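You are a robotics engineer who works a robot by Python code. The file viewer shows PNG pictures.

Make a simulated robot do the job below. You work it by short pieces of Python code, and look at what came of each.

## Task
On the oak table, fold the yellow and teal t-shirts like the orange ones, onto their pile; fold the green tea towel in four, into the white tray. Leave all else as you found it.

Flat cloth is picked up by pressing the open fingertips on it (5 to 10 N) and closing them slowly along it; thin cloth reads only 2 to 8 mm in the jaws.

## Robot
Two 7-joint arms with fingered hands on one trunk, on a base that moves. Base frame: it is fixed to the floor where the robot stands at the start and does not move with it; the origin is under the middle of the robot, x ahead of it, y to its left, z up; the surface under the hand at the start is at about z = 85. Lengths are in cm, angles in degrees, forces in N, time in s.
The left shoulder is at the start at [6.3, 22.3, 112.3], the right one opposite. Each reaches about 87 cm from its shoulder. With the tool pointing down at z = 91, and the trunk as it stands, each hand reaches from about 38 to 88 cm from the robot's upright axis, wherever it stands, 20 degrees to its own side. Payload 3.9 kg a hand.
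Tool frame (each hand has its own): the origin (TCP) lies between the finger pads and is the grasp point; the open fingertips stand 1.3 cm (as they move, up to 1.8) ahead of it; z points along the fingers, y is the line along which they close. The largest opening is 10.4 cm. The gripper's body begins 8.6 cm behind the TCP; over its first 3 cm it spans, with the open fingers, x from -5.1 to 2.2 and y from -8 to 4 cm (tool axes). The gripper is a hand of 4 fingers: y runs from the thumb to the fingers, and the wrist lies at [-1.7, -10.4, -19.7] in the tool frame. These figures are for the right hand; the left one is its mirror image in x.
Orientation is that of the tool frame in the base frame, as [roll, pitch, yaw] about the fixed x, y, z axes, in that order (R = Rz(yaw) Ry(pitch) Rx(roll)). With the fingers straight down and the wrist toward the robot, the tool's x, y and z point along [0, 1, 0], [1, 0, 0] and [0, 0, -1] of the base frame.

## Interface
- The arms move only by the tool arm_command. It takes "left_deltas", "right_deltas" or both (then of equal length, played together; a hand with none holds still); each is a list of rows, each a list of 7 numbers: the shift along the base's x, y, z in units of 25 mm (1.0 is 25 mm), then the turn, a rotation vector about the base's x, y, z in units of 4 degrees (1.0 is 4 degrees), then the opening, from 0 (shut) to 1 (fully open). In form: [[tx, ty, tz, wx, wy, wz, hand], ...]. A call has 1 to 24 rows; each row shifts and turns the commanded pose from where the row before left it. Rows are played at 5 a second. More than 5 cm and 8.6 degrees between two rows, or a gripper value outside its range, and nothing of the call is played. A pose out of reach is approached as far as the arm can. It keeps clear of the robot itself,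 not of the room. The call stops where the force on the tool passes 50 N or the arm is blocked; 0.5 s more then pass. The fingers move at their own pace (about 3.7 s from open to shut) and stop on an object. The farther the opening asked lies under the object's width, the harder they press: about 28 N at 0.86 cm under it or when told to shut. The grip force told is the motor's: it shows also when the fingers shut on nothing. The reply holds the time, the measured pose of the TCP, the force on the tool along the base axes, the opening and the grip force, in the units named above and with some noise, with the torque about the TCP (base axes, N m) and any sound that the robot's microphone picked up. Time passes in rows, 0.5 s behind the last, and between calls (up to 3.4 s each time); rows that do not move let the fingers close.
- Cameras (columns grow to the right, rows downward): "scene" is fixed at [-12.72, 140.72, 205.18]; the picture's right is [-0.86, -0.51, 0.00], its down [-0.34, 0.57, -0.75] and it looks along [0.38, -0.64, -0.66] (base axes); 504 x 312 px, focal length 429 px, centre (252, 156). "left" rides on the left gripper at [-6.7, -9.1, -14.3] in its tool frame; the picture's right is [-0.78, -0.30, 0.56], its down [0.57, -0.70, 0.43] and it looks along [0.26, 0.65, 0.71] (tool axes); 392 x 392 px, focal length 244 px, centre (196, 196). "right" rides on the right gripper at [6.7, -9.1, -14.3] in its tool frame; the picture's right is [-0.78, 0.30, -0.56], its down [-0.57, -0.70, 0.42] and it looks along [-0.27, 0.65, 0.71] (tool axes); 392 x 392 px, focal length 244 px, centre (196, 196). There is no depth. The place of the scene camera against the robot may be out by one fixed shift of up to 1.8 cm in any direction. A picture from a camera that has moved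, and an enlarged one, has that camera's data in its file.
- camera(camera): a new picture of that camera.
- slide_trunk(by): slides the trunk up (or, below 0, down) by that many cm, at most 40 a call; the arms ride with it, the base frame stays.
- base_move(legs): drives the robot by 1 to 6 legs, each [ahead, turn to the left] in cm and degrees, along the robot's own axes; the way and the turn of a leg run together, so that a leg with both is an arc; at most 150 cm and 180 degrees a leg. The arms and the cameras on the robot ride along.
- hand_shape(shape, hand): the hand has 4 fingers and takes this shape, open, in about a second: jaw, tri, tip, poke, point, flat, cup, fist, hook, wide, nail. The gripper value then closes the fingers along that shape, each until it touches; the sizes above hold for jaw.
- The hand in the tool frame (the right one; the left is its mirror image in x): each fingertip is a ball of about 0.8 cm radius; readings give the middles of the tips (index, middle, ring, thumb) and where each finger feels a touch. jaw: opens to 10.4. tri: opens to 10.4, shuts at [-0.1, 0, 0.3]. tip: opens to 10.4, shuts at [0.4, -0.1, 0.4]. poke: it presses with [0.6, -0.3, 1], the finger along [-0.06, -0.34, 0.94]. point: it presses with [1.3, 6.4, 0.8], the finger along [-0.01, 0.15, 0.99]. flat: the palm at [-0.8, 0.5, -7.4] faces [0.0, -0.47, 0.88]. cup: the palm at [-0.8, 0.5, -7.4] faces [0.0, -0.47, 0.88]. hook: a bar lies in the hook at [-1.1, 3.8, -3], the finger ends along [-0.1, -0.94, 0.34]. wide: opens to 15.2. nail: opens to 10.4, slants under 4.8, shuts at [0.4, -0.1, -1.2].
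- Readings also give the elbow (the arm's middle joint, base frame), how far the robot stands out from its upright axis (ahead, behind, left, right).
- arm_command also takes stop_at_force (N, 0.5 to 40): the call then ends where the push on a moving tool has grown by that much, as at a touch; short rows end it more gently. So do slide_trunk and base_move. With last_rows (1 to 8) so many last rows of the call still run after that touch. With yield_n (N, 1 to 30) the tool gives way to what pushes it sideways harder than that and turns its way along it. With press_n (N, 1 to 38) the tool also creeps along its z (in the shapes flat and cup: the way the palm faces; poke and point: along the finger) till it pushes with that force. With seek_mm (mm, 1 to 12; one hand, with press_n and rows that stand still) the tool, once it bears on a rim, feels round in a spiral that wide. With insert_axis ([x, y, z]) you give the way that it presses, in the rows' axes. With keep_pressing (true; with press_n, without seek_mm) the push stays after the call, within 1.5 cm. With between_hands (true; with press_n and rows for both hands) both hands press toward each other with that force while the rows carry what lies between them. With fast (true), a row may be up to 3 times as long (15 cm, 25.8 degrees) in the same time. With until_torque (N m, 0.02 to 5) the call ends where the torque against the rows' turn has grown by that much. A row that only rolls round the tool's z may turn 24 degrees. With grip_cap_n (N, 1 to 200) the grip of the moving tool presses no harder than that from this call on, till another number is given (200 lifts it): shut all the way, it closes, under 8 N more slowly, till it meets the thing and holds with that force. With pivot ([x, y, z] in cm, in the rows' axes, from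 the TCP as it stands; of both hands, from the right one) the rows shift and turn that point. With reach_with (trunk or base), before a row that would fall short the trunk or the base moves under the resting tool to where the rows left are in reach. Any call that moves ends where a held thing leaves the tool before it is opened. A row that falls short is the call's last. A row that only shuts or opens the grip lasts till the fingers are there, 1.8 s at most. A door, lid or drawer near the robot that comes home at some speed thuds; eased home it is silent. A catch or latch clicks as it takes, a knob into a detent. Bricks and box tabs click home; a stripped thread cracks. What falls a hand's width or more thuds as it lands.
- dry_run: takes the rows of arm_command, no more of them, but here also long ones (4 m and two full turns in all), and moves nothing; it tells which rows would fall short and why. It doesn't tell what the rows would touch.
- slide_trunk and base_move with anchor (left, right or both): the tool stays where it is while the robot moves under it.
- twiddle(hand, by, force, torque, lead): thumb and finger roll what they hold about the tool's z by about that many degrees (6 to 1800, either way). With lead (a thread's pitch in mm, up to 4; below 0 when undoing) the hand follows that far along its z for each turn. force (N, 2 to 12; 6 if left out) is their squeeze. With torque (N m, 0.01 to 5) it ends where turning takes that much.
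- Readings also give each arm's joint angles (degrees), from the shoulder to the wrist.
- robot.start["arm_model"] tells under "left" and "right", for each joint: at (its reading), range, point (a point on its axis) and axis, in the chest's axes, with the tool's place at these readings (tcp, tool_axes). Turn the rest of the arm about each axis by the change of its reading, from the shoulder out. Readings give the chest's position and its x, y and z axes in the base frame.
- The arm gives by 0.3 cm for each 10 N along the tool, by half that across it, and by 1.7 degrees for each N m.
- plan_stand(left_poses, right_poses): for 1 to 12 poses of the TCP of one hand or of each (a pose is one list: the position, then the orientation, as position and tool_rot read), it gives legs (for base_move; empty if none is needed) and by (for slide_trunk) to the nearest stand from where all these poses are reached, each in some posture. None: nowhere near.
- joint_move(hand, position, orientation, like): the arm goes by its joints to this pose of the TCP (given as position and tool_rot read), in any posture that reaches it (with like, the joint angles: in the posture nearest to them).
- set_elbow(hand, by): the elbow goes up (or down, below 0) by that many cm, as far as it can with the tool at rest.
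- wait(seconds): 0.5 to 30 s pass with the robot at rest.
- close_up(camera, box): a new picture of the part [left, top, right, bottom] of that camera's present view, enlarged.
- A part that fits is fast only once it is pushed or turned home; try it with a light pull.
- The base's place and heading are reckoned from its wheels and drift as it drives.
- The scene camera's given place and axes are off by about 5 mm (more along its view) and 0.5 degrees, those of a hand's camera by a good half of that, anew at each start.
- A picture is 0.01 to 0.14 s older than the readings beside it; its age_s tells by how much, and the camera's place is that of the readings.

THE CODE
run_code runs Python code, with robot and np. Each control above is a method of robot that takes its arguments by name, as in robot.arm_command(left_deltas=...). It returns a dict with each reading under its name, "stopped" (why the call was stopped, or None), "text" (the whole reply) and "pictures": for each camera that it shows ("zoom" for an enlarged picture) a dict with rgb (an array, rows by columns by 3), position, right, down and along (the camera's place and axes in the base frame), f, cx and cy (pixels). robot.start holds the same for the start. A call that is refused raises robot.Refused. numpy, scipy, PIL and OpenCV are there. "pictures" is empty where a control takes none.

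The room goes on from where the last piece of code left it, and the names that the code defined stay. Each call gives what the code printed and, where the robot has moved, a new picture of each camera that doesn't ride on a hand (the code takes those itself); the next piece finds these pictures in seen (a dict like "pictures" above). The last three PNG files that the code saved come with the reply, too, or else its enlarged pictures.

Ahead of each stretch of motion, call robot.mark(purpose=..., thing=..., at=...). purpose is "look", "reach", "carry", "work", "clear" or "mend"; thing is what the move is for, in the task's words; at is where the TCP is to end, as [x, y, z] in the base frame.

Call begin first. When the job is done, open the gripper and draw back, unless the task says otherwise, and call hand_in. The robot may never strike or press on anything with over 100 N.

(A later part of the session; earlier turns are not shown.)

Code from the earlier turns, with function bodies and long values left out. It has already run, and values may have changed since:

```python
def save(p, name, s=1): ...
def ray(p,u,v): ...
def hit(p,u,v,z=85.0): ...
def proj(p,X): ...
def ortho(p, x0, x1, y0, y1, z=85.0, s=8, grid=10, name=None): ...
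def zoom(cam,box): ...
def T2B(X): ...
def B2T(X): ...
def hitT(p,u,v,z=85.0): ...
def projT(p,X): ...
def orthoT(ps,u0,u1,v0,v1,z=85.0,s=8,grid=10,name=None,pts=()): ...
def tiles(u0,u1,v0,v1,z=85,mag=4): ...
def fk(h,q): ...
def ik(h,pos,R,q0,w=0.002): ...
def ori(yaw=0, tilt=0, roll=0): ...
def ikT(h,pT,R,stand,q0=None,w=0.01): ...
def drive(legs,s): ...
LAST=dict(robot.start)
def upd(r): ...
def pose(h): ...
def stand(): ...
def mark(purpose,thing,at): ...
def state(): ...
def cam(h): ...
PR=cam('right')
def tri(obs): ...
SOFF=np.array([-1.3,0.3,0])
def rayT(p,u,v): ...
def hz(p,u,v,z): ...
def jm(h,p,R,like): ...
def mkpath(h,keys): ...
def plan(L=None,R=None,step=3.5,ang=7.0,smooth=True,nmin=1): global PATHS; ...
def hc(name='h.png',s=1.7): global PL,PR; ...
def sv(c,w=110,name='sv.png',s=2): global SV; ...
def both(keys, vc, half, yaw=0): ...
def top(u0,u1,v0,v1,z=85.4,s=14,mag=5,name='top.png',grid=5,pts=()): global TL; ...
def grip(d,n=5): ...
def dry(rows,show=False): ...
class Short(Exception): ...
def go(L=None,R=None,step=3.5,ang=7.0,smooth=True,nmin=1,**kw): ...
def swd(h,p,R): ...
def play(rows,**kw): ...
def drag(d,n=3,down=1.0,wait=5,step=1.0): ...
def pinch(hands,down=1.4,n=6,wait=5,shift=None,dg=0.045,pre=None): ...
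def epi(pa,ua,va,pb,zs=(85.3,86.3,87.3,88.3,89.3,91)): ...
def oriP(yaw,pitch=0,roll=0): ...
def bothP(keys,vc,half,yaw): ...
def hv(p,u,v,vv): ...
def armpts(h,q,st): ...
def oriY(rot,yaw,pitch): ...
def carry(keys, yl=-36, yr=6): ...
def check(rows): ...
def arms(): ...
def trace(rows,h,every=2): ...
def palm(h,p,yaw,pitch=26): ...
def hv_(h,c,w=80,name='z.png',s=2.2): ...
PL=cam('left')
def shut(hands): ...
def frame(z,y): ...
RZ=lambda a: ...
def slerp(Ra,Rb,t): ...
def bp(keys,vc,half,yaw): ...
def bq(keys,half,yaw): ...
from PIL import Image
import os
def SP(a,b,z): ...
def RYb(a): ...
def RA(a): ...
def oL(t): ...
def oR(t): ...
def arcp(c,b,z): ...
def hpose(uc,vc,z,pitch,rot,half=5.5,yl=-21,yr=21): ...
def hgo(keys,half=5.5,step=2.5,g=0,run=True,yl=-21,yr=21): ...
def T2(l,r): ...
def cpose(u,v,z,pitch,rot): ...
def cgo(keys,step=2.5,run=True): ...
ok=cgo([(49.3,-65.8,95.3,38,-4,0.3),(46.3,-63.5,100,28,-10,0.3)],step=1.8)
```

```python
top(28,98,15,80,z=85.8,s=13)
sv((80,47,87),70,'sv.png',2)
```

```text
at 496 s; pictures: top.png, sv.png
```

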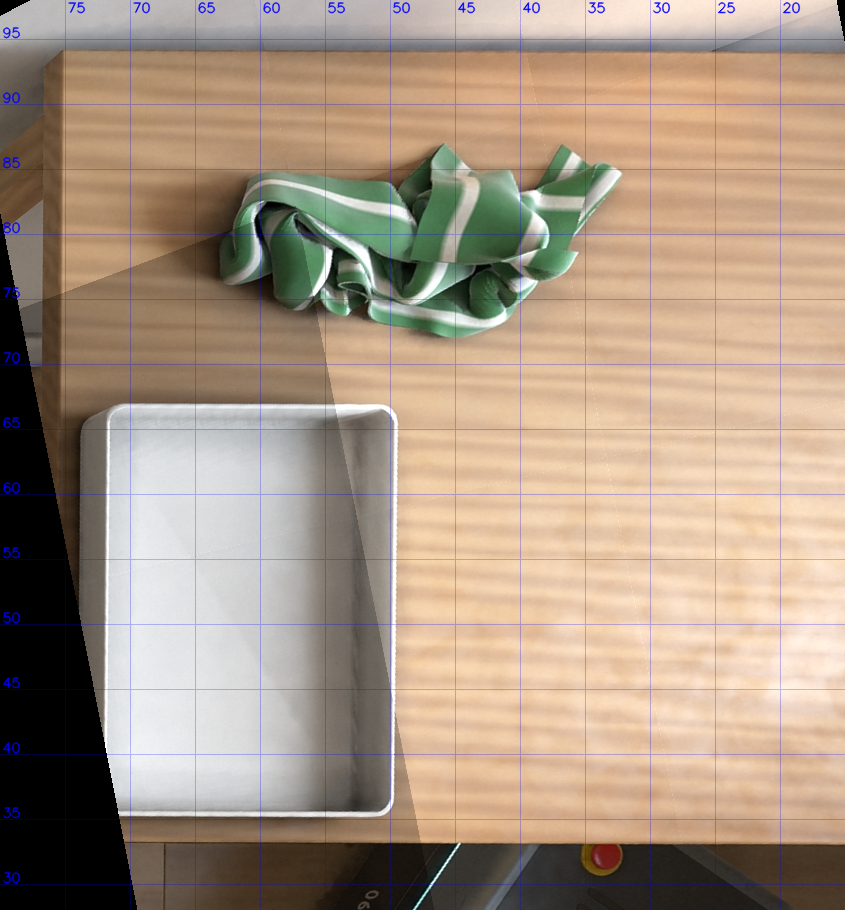

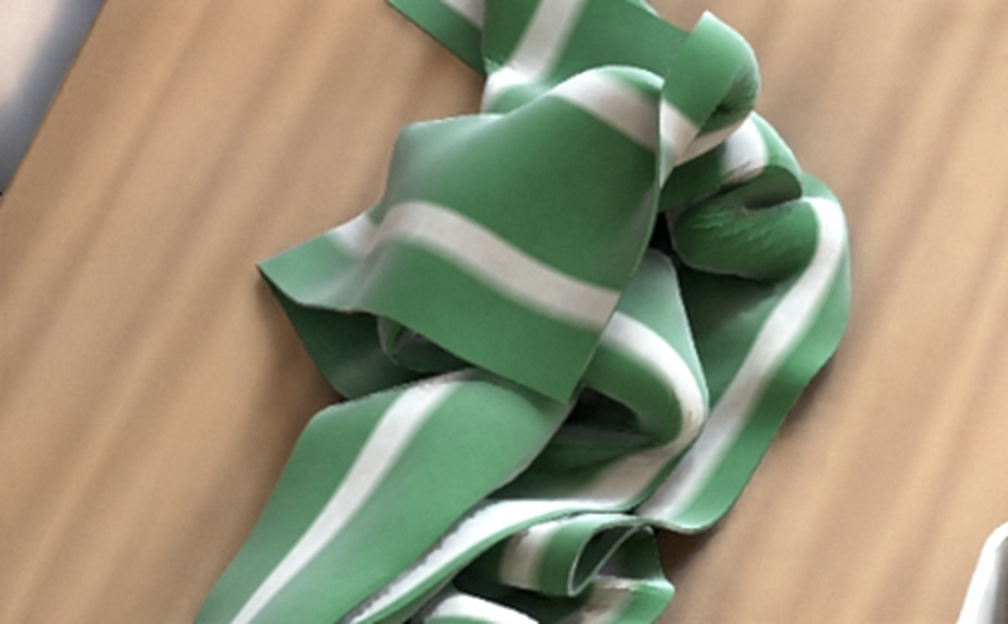

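```python
sv((80,39,87),48,'sv.png',2)
sv((79,57,87),52,'sv2.png',2)
```

```text
at 496 s; pictures: sv.png, sv2.png
```

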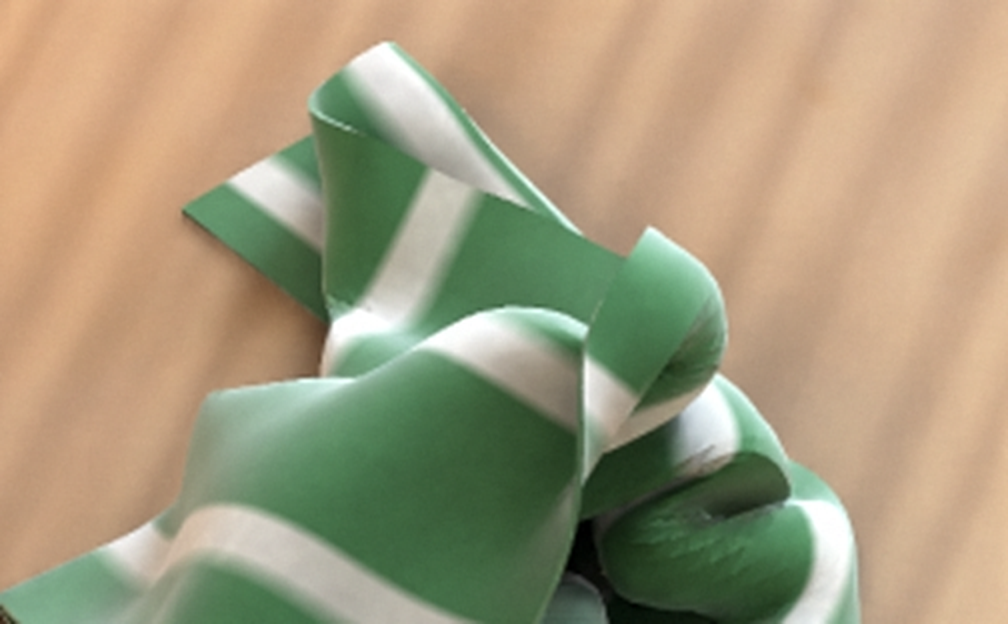

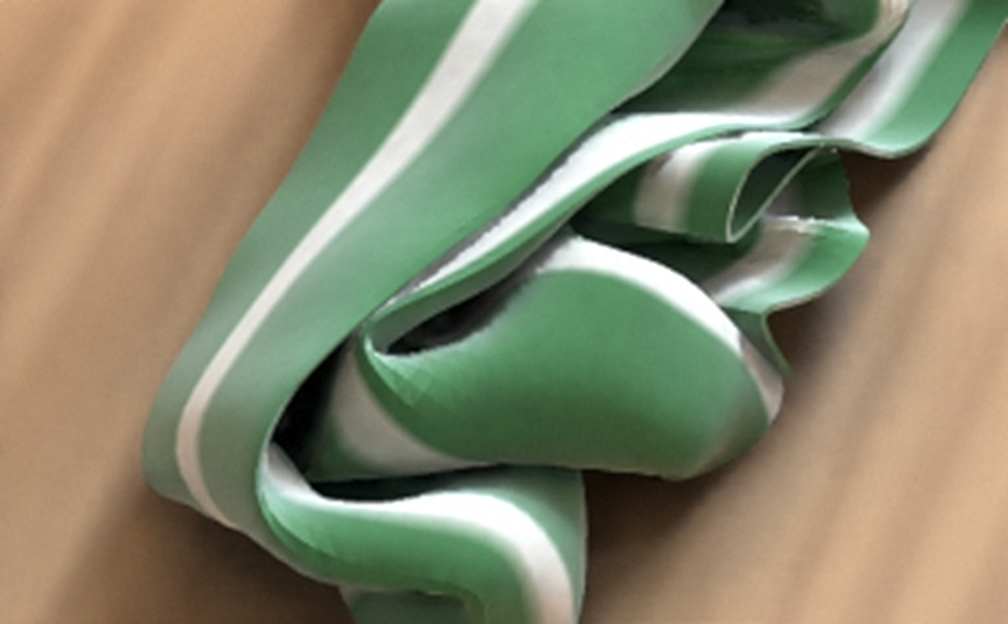

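```python
def simlegs(s,legs):
    u,v,h=s[:3]
    for d,t in legs:
        ch=d if abs(t)<1e-6 else d*np.sin(np.radians(t)/2)/(np.radians(t)/2)
        u+=ch*np.cos(np.radians(h+t/2)); v+=ch*np.sin(np.radians(h+t/2)); h+=t
        print(round(u,1),round(v,1),round(h,1))
    return u,v,h
LEGS=[[-12,15],[0,104],[39,0],[10,-82]]
e=simlegs(stand(),LEGS)
for chest in (129.7,122):
  s2=np.array([*e,chest])
  for h,p,Rm,q0 in [('right',(85.3,36.6,86.3),oriP(15,0),[55,25,-60,60,35,-50,45]),('left',(79,49.5,88),oriP(-30,0),[55,35,-60,70,55,-40,25])]:
    o=ikT(h,np.array(p),Rm,s2,np.array(q0,float)); print(chest,h,o[0].round(),round(o[1],2),o[2].round())
```

```text
0.8 -15.0 -19.7
0.8 -15.0 84.3
4.7 23.8 84.3
11.4 30.1 2.3
129.7 right [ 67.  -2. -77.  22.  51. -34.  42.] 0.34 [ 45.  18. 118.]
129.7 left [ 48.  44. -63.  76.  60. -38.  11.] 0.01 [ 39.  69. 117.]
122 right [ 64.  10. -63.  46.  37. -51.  45.] 0.02 [ 47.  12. 111.]
122 left [ 51.  51. -59.  86.  62. -45.  14.] 0.01 [ 39.  71. 113.]
at 496 s; pictures: none, as the robot has not moved
```

```python
mark('reach','green tea towel',(70,45,102))
r=robot.base_move(legs=[[-12,15],[0,104],[42,0],[10,-82]]); upd(r); state()
print(r['stopped'])
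```

```text
left [ 61.3  27.2 100. ] z [ 0.4   0.24 -0.88] y [ 0.91 -0.14  0.38] F [-0.2  0.5  0. ] w 2.96 g 0.0 q [ 23.   1. -62.  95. -37. -83.  52.] el [ 27.  54. 104.]
right [ 66.1  17.9 100. ] z [ 0.4   0.24 -0.88] y [0.7  0.54 0.47] F [ 0.3 -0.6  0.5] w 3.13 g 0.0 q [ 15.  81. -50. 114. -35. -10. 103.] el [ 28. -16. 124.]
stand [  9.5  32.9   6.  129.7] stopped None t 507.1
None
at 507 s; pictures: scene
```

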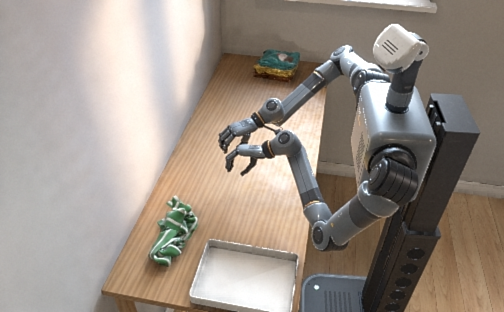

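```python
hc('hc.png',1.7)
orthoT([PL],55,100,10,78,z=85.3,s=12,grid=5,name='a.png'); a=Image.open('a.png').copy()
orthoT([PR],55,100,10,78,z=85.3,s=12,grid=5,name='a.png'); b=Image.open('a.png').copy()
top(55,100,10,78,z=85.3,s=12,name='a.png'); c=Image.open('a.png').copy(); os.remove('a.png')
im=Image.new('RGB',(a.width,a.height*3)); im.paste(a,(0,0)); im.paste(b,(0,a.height)); im.paste(c,(0,2*a.height)); im.save('oo.png')
print(SOFF)
```

```text
[-1.3  0.3  0. ]
at 507 s; pictures: hc.png, oo.png
```

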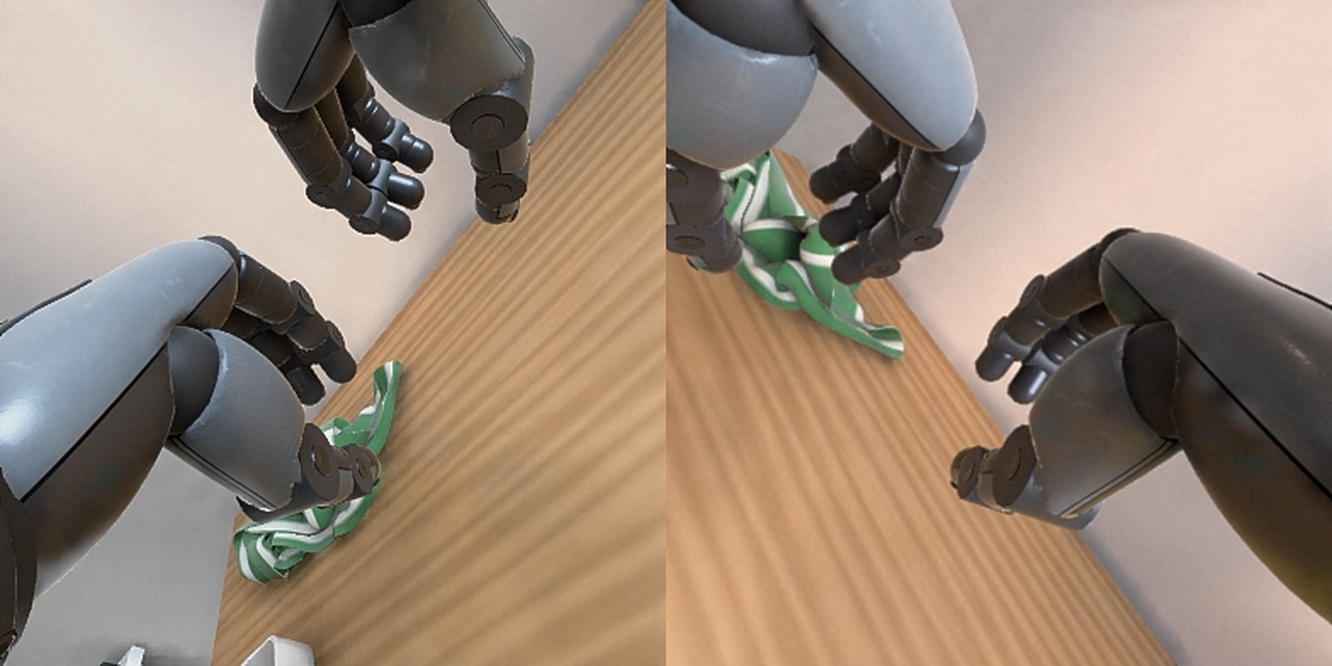

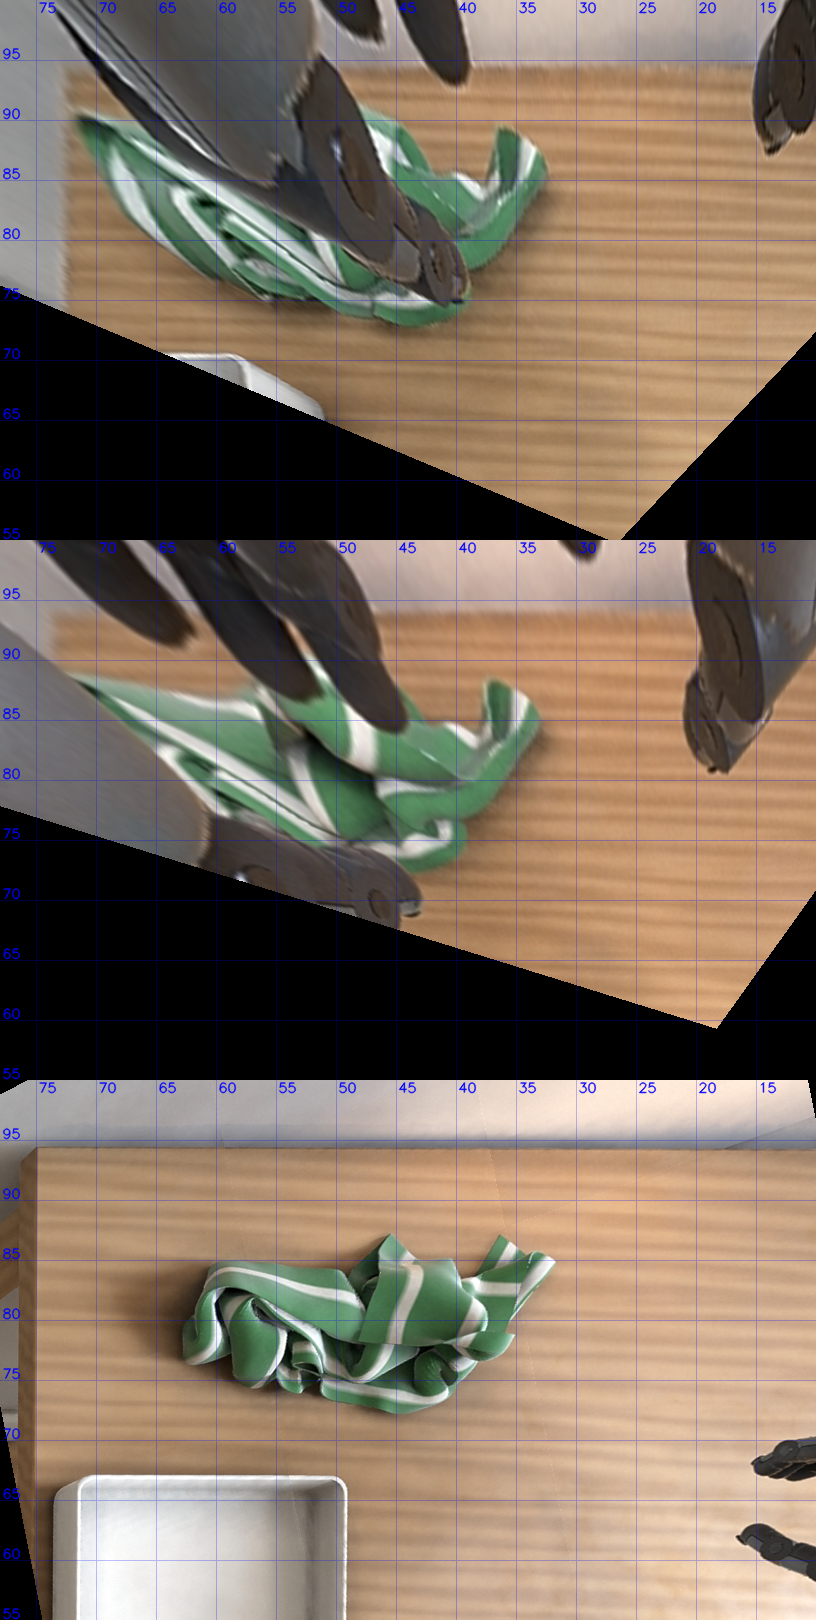

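```python
mark('reach','green tea towel',(72,49,95))
L=[((66,40,100),oriP(-20,32),0.32),((71,50,96),oriP(-25,42),0.34)]
R=[((70,22,99),oriP(25,15),0.32),((76,27,98),oriP(25,8),0.32)]
rows=plan(L,R,step=3.2); check(rows); ok=dry(rows); print(ok)
if ok:
    go(L,R,step=3.2); state()
    hc('hc.png',1.7)
    hv_('left',(78,48,88.5),150,'z.png',2.2)
    sv((76,48,90),70,'sv.png',2)
```

```text
left {'elv': 54.0, 'elz': 103.0, 'w5v': 23.0, 'w5z': 99.0, 'wv': 26.0, 'wz': 105.0} [  9.  32. -37.  97. -32. -18.  49.] 0.0
right {'elv': -16.0, 'elz': 124.0, 'w5v': 3.0, 'w5z': 107.0, 'wv': 6.0, 'wz': 113.0} [ 62.  59. -82. 102.  31. -42.  65.] 0.0
True
left [71. 50. 96.] z [ 0.67 -0.   -0.74] y [ 0.67 -0.42  0.61] F [ 0.3  0.3 -0.2] w 3.39 g 0.1 q [ 10.  34. -38.  97. -34. -18.  53.] el [ 20.  71. 106.]
right [76. 27. 98.] z [ 0.14  0.   -0.99] y [0.9  0.42 0.13] F [ 0.  -0.2  0.4] w 3.31 g 0.1 q [ 67.  60. -89. 101.  32. -39.  69.] el [ 44.  -5. 127.]
stand [  9.5  32.9   6.  129.6] stopped None t 509.3
left [262. 256.]
at 509 s; pictures: scene, hc.png, z.png, sv.png
```

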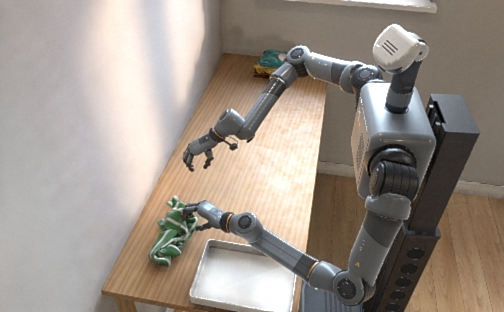

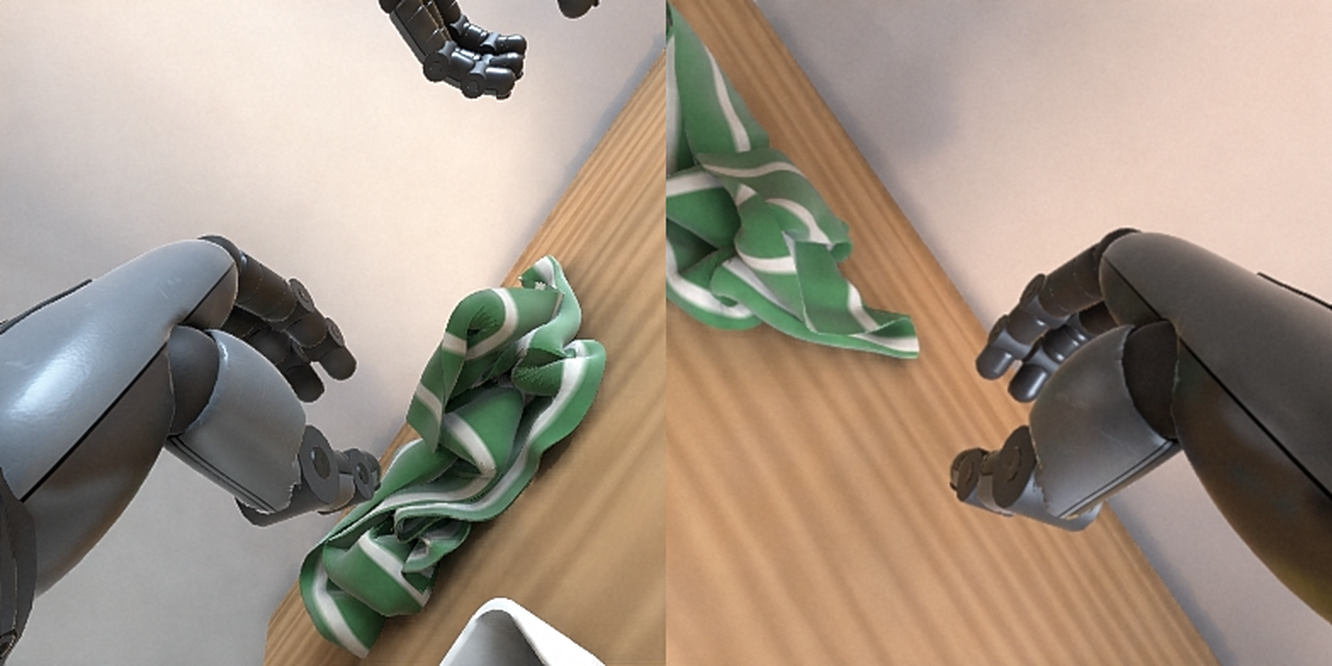

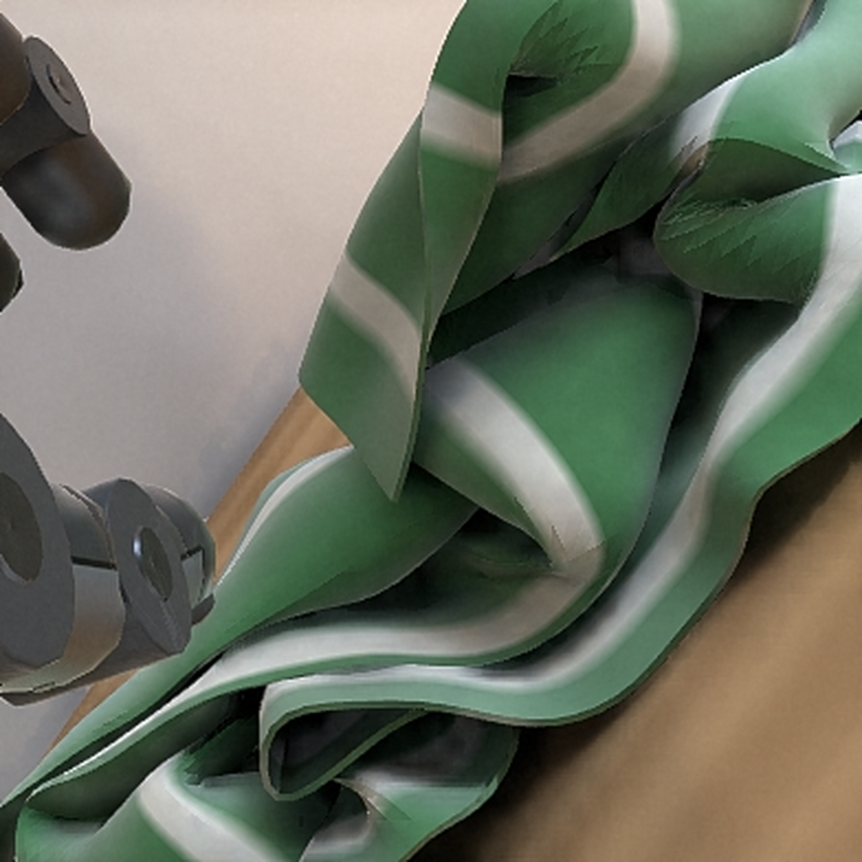

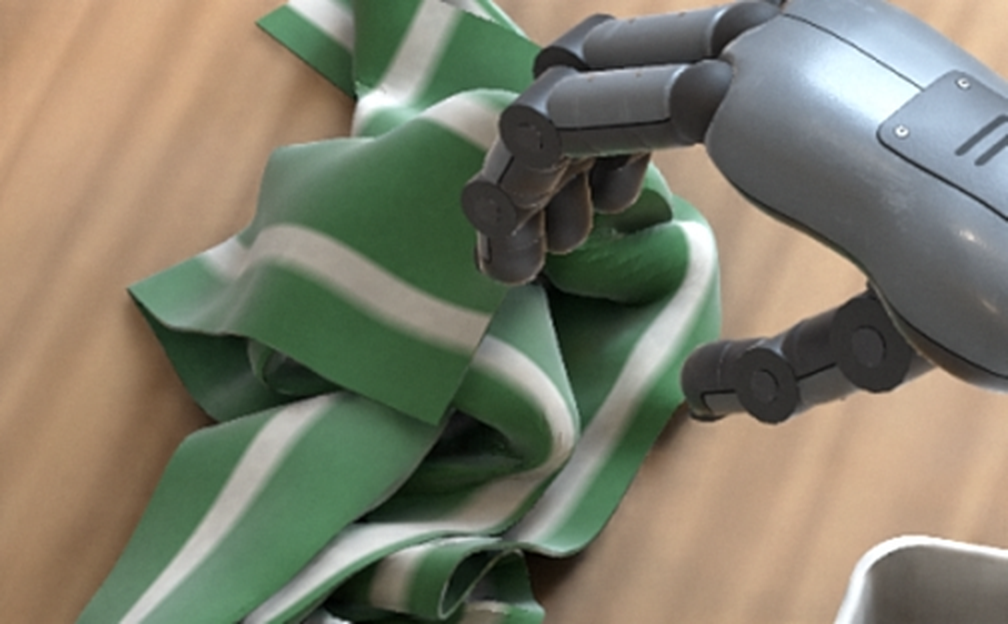

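```python
p,Rm=pose('left'); tips=(Rm@np.array(LAST['left_fingertips']).T).T+p
print(tips)
for X in tips: print((projT(SV,X)*2).round(), (projT(SV,X-SOFF)*2).round())
for nm,l,s_ in [('C1',(435,459),(438,422)),('stripe x edge',(441,422),(480,333)),('long edge',(409,420),(230,335))]:
    print(nm,tri([rayT(PL,l[0]/1.7,l[1]/1.7),rayT(SV,s_[0]/2,s_[1]/2)]))
print('C1 LR',T2((435,459),(697,157)))
hv_('right',(78,49,89.5),90,'z.png',2)
```

```text
[[72.69 48.22 97.01]
 [73.29 50.02 97.56]
 [73.62 51.88 98.46]
 [69.38 51.19 94.2 ]]
[657. 162.] [606. 144.]
[606. 202.] [555. 184.]
[563. 235.] [512. 217.]
[768. 362.] [718. 343.]
C1 (array([77.32, 49.78, 88.22]), [0.32, 0.32])
stripe x edge (array([76.75, 47.83, 89.41]), [0.37, 0.37])
long edge (array([82.71, 48.92, 89.09]), [0.27, 0.27])
C1 LR (array([77.19, 49.57, 88.58]), [0.06, 0.06])
right [31. 91.]
at 509 s; pictures: z.png
```

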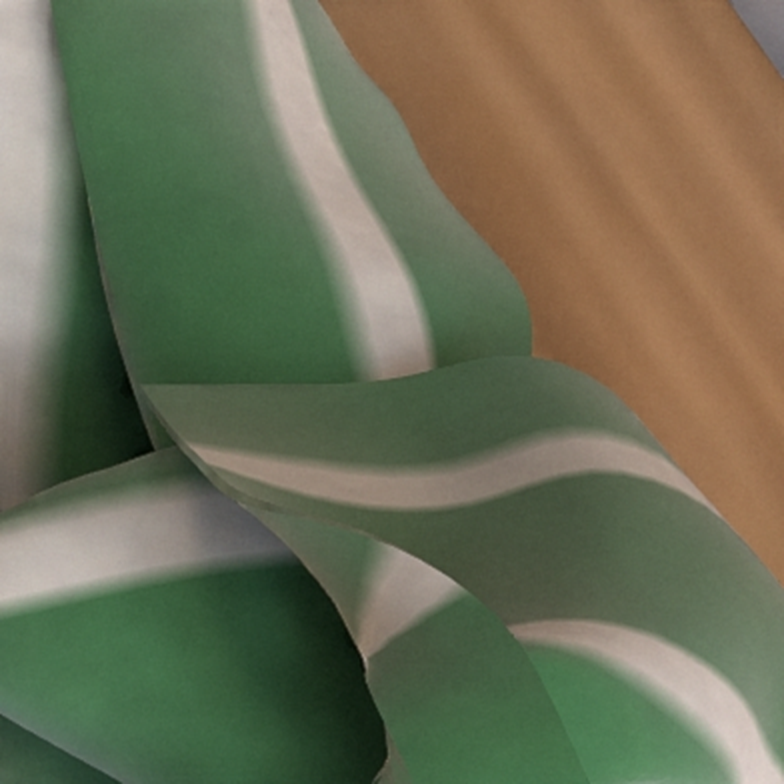

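```python
RC1=ori(15,35)
L=[((73.5,47.8,94),ori(5,38),0.31),((76.6,47.4,90.2),RC1,0.3)]
rows=plan(L,None,step=2.0); check(rows); ok=dry(rows); print(ok)
if ok:
    go(L,None,step=2.0); state()
    hv_('left',(77.5,48,89),130,'z.png',2.2)
    hv_('right',(78,48,89.5),110,'z2.png',2)
    sv((77,48,89.5),50,'sv.png',2)
```

```text
left {'elv': 56.0, 'elz': 102.0, 'w5v': 43.0, 'w5z': 95.0, 'wv': 44.0, 'wz': 100.0} [ 16.   2. -29.  69. -62. -40.  82.] 0.0
True
left [76.6 47.4 90.2] z [ 0.55  0.15 -0.82] y [0.79 0.21 0.57] F [ 0.2  0.5 -0.3] w 3.13 g 0.0 q [ 20.   9. -38.  69. -55. -45.  87.] el [ 26.  59. 103.]
right [76. 27. 98.] z [ 0.14  0.   -0.99] y [0.9  0.42 0.13] F [-0.  -0.3  0.5] w 3.31 g 0.1 q [ 67.  60. -89. 101.  31. -39.  69.] el [ 44.  -5. 127.]
stand [  9.5  32.9   6.  129.7] stopped None t 511.3
left [204. 251.]
right [36. 99.]
at 511 s; pictures: scene, z.png, z2.png, sv.png
```

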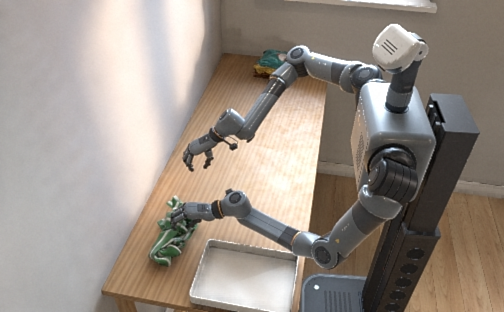

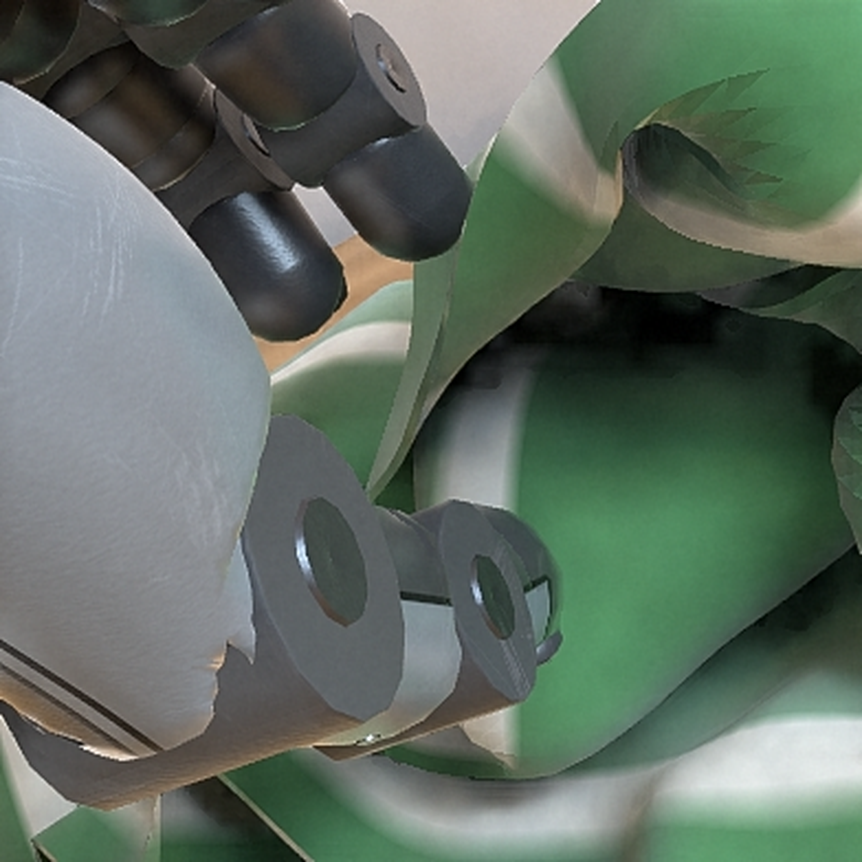

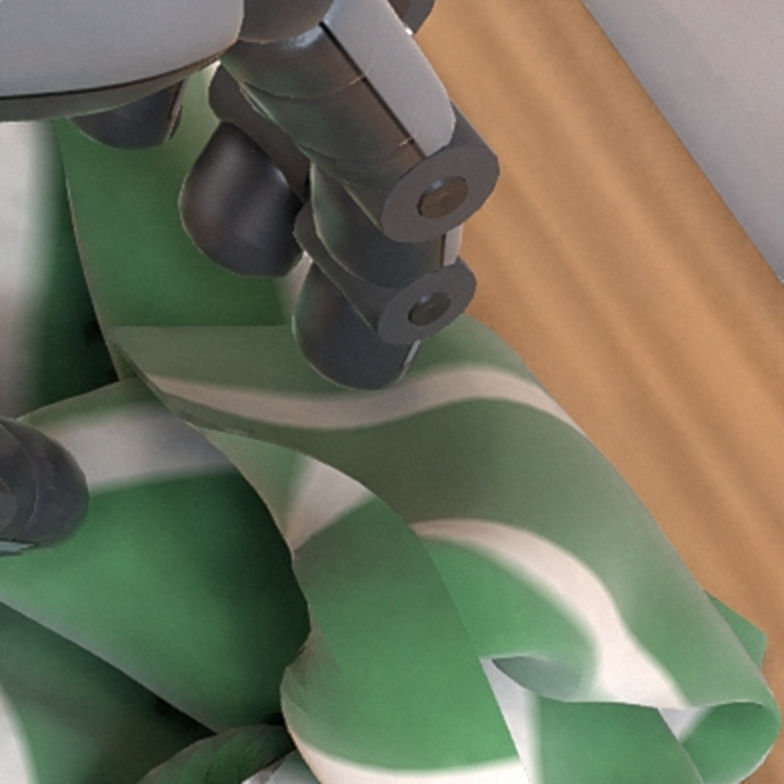

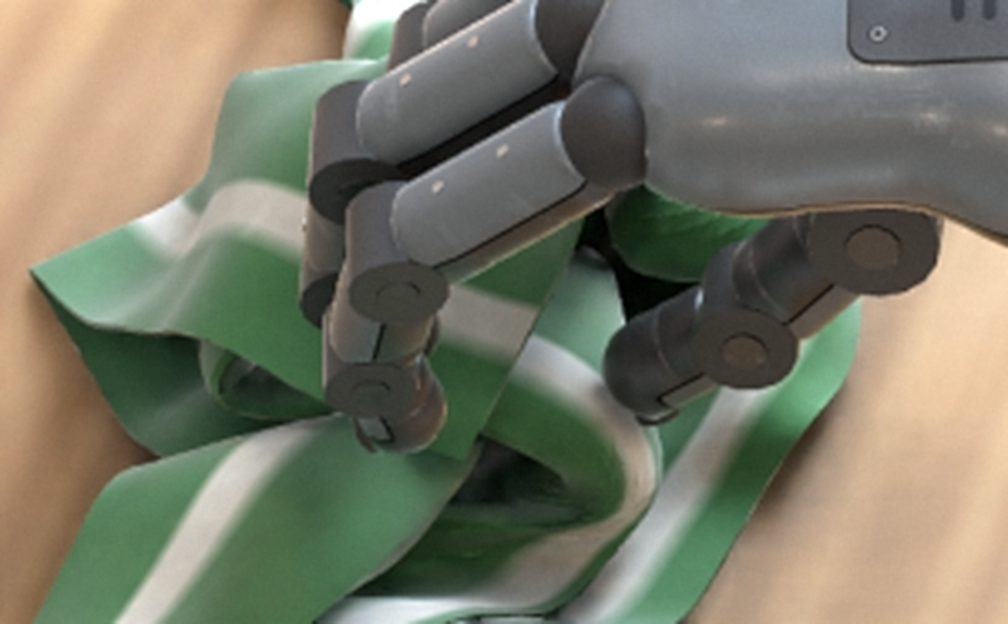

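```python
go([((79.0,47.8,89.9),RC1,0.3)],None,step=1.2)
shut(['left'])
mark('work','green tea towel',(77,52,108))
try:
    go([((78.6,48,94),RC1,0)],None,step=1.5); state()
except Short: pass
hv_('left',(78.5,48,93),170,'z.png',2.2)
sv((79,46,91),70,'sv.png',2)
```

```text
left [79.  47.8 89.8] z [ 0.55  0.15 -0.82] y [0.79 0.21 0.57] F [ 0.1  0.5 -0.1] w 0.17 g 27.5 q [ 26.  12. -42.  64. -51. -45.  92.] el [ 29.  60. 105.]
right [76.1 27.  97.9] z [ 0.14  0.   -0.99] y [0.9  0.42 0.13] F [ 0.1 -0.3  0.4] w 3.31 g 0.0 q [ 67.  60. -89. 101.  31. -39.  69.] el [ 44.  -5. 127.]
stand [  9.5  32.9   6.  129.7] stopped None t 515.5
left [78.6 48.1 94. ] z [ 0.55  0.15 -0.82] y [0.79 0.21 0.57] F [ 0.5  0.4 -0.7] w 0.17 g 27.6 q [ 25.  13. -40.  73. -45. -49.  82.] el [ 29.  61. 105.]
right [76.1 27.  97.9] z [ 0.14  0.   -0.99] y [0.9  0.42 0.13] F [ 0.2 -0.3  0.4] w 3.31 g 0.1 q [ 67.  60. -89. 101.  31. -39.  69.] el [ 44.  -5. 127.]
stand [  9.5  32.9   6.  129.7] stopped None t 516.7
left [206. 255.]
at 517 s; pictures: scene, z.png, sv.png
```

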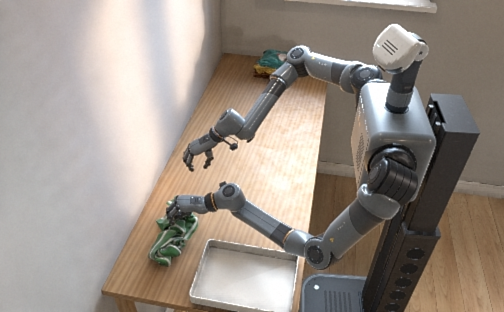

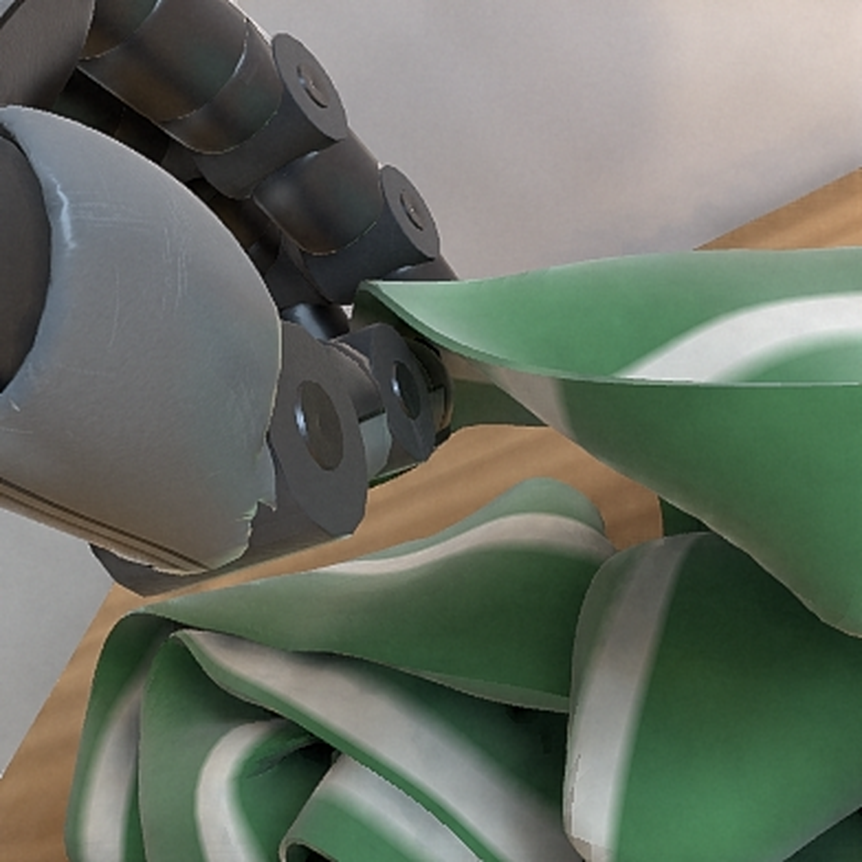

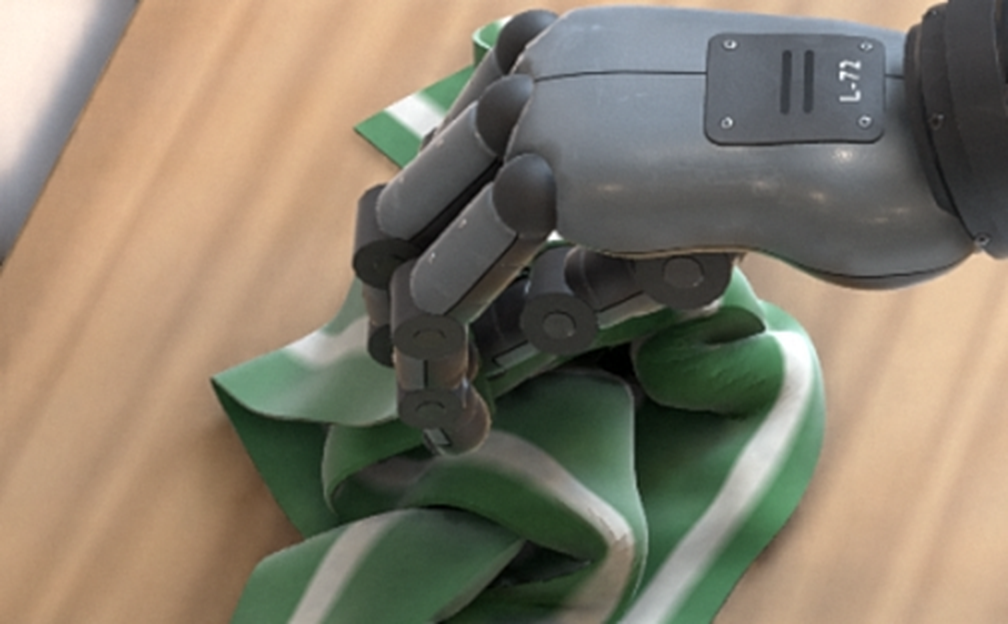

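```python
go([((77.5,49,101),ori(8,30),0),((76.5,50,107),ori(0,25),0)],None,step=2.2); state()
sv((80,42,93),90,'sv.png',2)
hc('hc.png',1.7)
```

```text
left [ 76.4  49.9 107.1] z [ 0.43 -0.   -0.9 ] y [ 0.9  -0.    0.43] F [ 0.6  0.3 -0.4] w 0.17 g 28.2 q [ 29.  26. -33. 102.  -1. -60.  45.] el [ 30.  67. 108.]
right [76.  27.  97.9] z [ 0.14  0.   -0.99] y [0.9  0.42 0.13] F [ 0.1 -0.4  0.3] w 3.31 g 0.0 q [ 67.  60. -89. 101.  31. -39.  69.] el [ 44.  -5. 127.]
stand [  9.5  32.9   6.  129.8] stopped None t 518.6
at 519 s; pictures: scene, sv.png, hc.png
```

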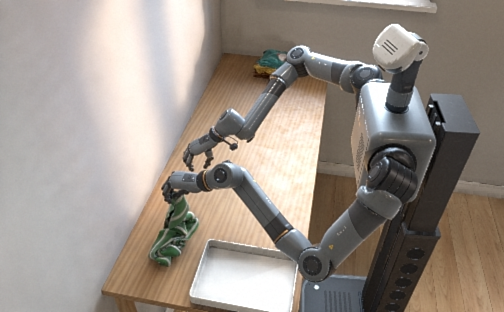

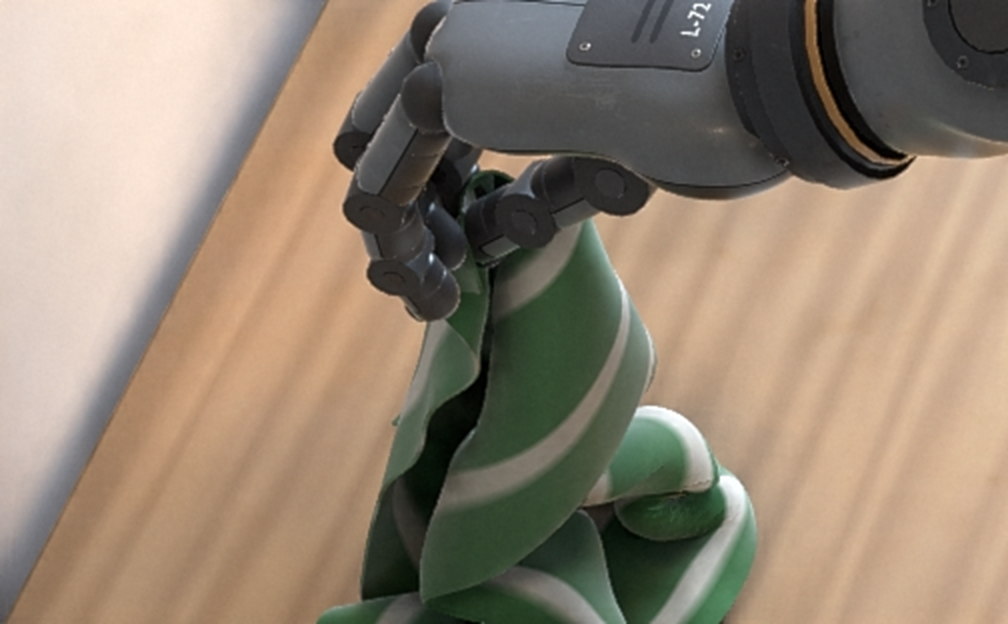

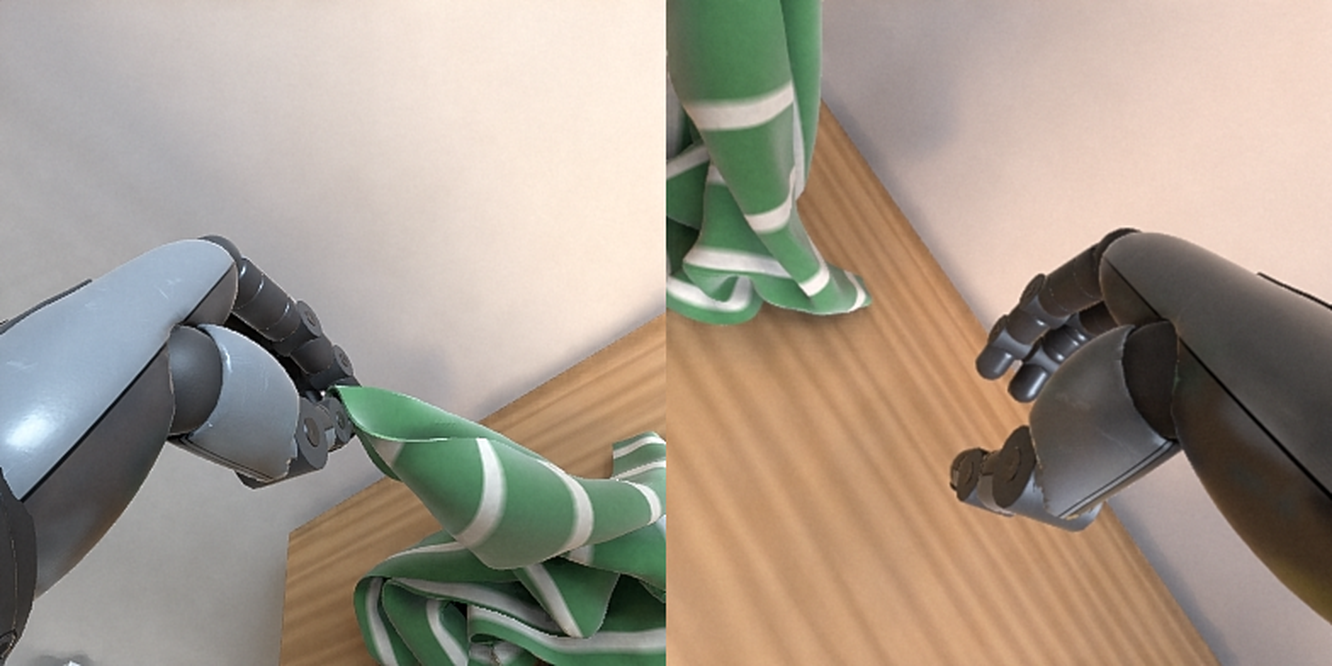

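```python
zl=zoom('left',[292,215,392,315]); save(zl,'z.png',2)
zr=zoom('right',[20,90,140,210]); save(zr,'z2.png',2)
```

```text
at 520 s; pictures: z.png, z2.png
```

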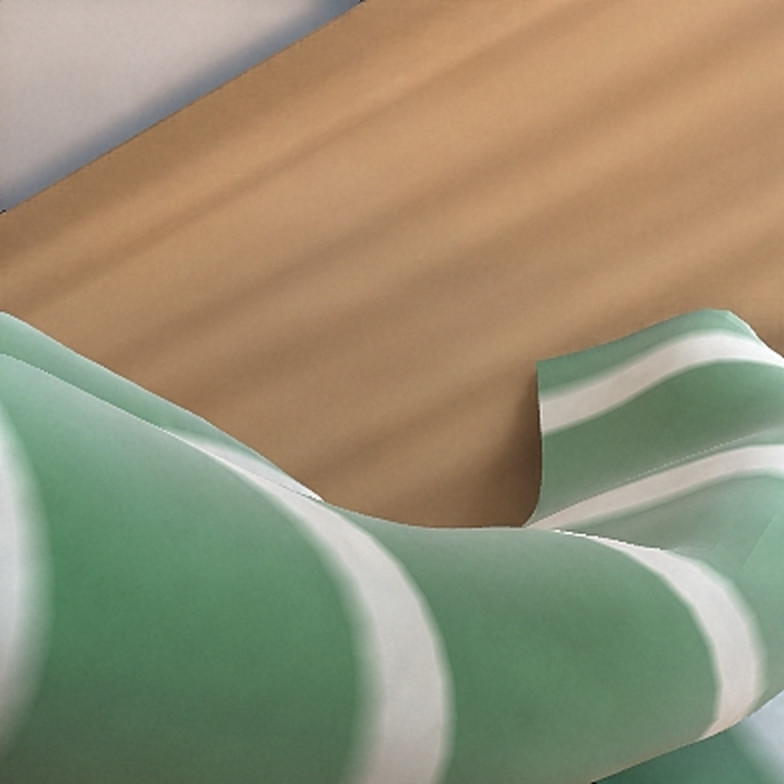

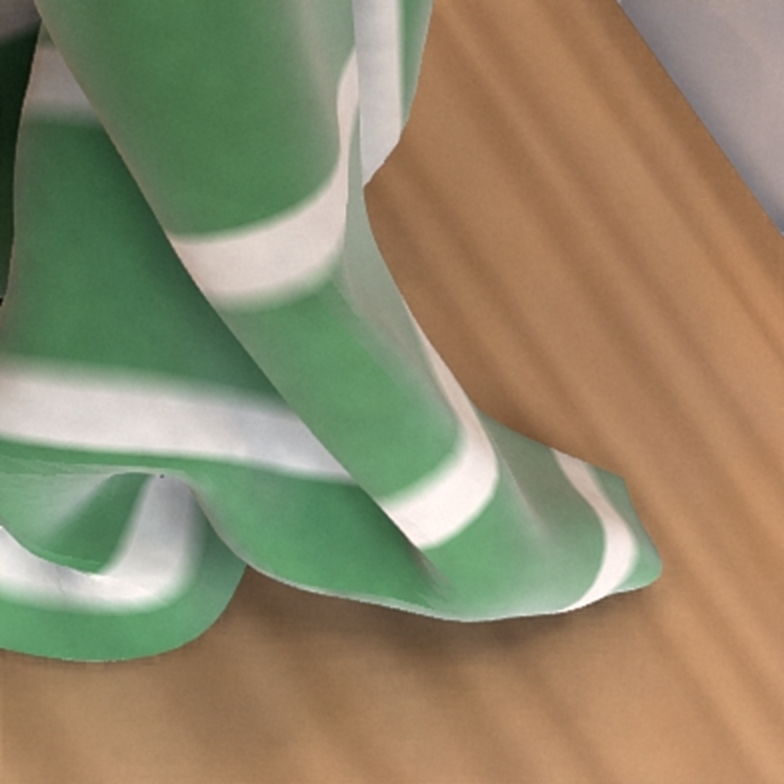

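```python
def TZ(l,r_): return tri([rayT(zl,l[0]/2,l[1]/2),rayT(zr,r_[0]/2,r_[1]/2)])
print('C2',TZ((538,361),(623,474)))
print('stripe6 x edge',TZ((540,417),(570,456)))
print('long edge top',TZ((728,311),(660,578)))
print('stripe5 x edge?',TZ((530,525),(480,410)))
for z in (85.4,86.4):
    print(z,hz(zl,538/2,361/2,z).round(1),hz(zr,623/2,474/2,z).round(1))
orthoT([PR],70,94,26,52,z=86.2,s=24,grid=2,name='o.png')
```

```text
C2 (array([84.61, 40.06, 86.62]), [0.16, 0.16])
stripe6 x edge (array([83.57, 40.62, 86.86]), [0.17, 0.17])
long edge top (array([83.6 , 37.63, 86.95]), [0.19, 0.19])
stripe5 x edge? (array([81.93, 41.74, 87.3 ]), [0.07, 0.07])
85.4 [85.7 39.9 85.4] [85.5 40.6 85.4]
86.4 [85.  40.  86.4] [84.6 40.1 86.4]
at 520 s; pictures: o.png
```

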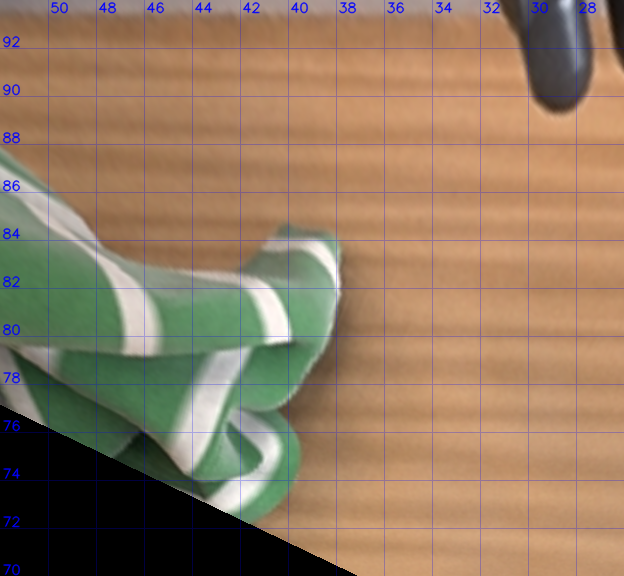

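```python
mark('reach','green tea towel',(83.6,40.4,89))
r=robot.slide_trunk(by=-8,anchor='both'); upd(r); state()
RC2=ori(46,0)
R=[((80.5,34,95),ori(38,3),0.26),((83.6,40.2,90.2),RC2,0.24)]
rows=plan(None,R,step=2.5); check(rows); ok=dry(rows); print(ok)
if ok:
    go(None,R,step=2.5); state()
    hc('hc.png',1.7)
    p,Rm=pose('right'); tips=(Rm@np.array(LAST['right_fingertips']).T).T+p; print(tips)
    orthoT([PR],76,92,32,48,z=86.5,s=36,grid=2,name='o.png',pts=[t[:2] for t in tips])
```

```text
left [ 76.5  49.9 107. ] z [ 0.43 -0.   -0.9 ] y [ 0.9  -0.    0.43] F [ 0.5  0.6 -0.2] w 0.17 g 28.1 q [ 37.  28. -30. 107.   6. -70.  42.] el [ 33.  68. 103.]
right [76.1 27.  98. ] z [ 0.14  0.   -0.99] y [0.9  0.42 0.13] F [ 0.2 -0.2  0.4] w 3.31 g 0.1 q [ 76.  65. -88. 108.  44. -44.  63.] el [ 43.  -6. 124.]
stand [  9.5  32.9   6.  121.7] stopped None t 521.2
right {'elv': -6.0, 'elz': 119.0, 'w5v': 22.0, 'w5z': 109.0, 'wv': 21.0, 'wz': 110.0} [ 79.  26. -85.  56.  87. -37.   7.] 0.1
True
left [ 76.5  49.9 107. ] z [ 0.43  0.   -0.9 ] y [ 0.9  -0.    0.43] F [ 0.6  0.3 -0.5] w 0.17 g 28.4 q [ 37.  28. -30. 106.   6. -70.  42.] el [ 33.  68. 103.]
right [83.5 40.3 90.1] z [ 0. -0. -1.] y [0.7  0.72 0.  ] F [-0.2 -0.5  0.4] w 2.55 g 0.0 q [ 80.  26. -87.  55.  88. -36.   8.] el [ 49.  12. 119.]
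stand [  9.5  32.9   6.  121.8] stopped None t 523.3
[[84.21 42.35 89.72]
 [85.67 40.97 89.83]
 [87.14 39.59 90.07]
 [82.   38.79 89.8 ]]
at 523 s; pictures: scene, hc.png, o.png
```

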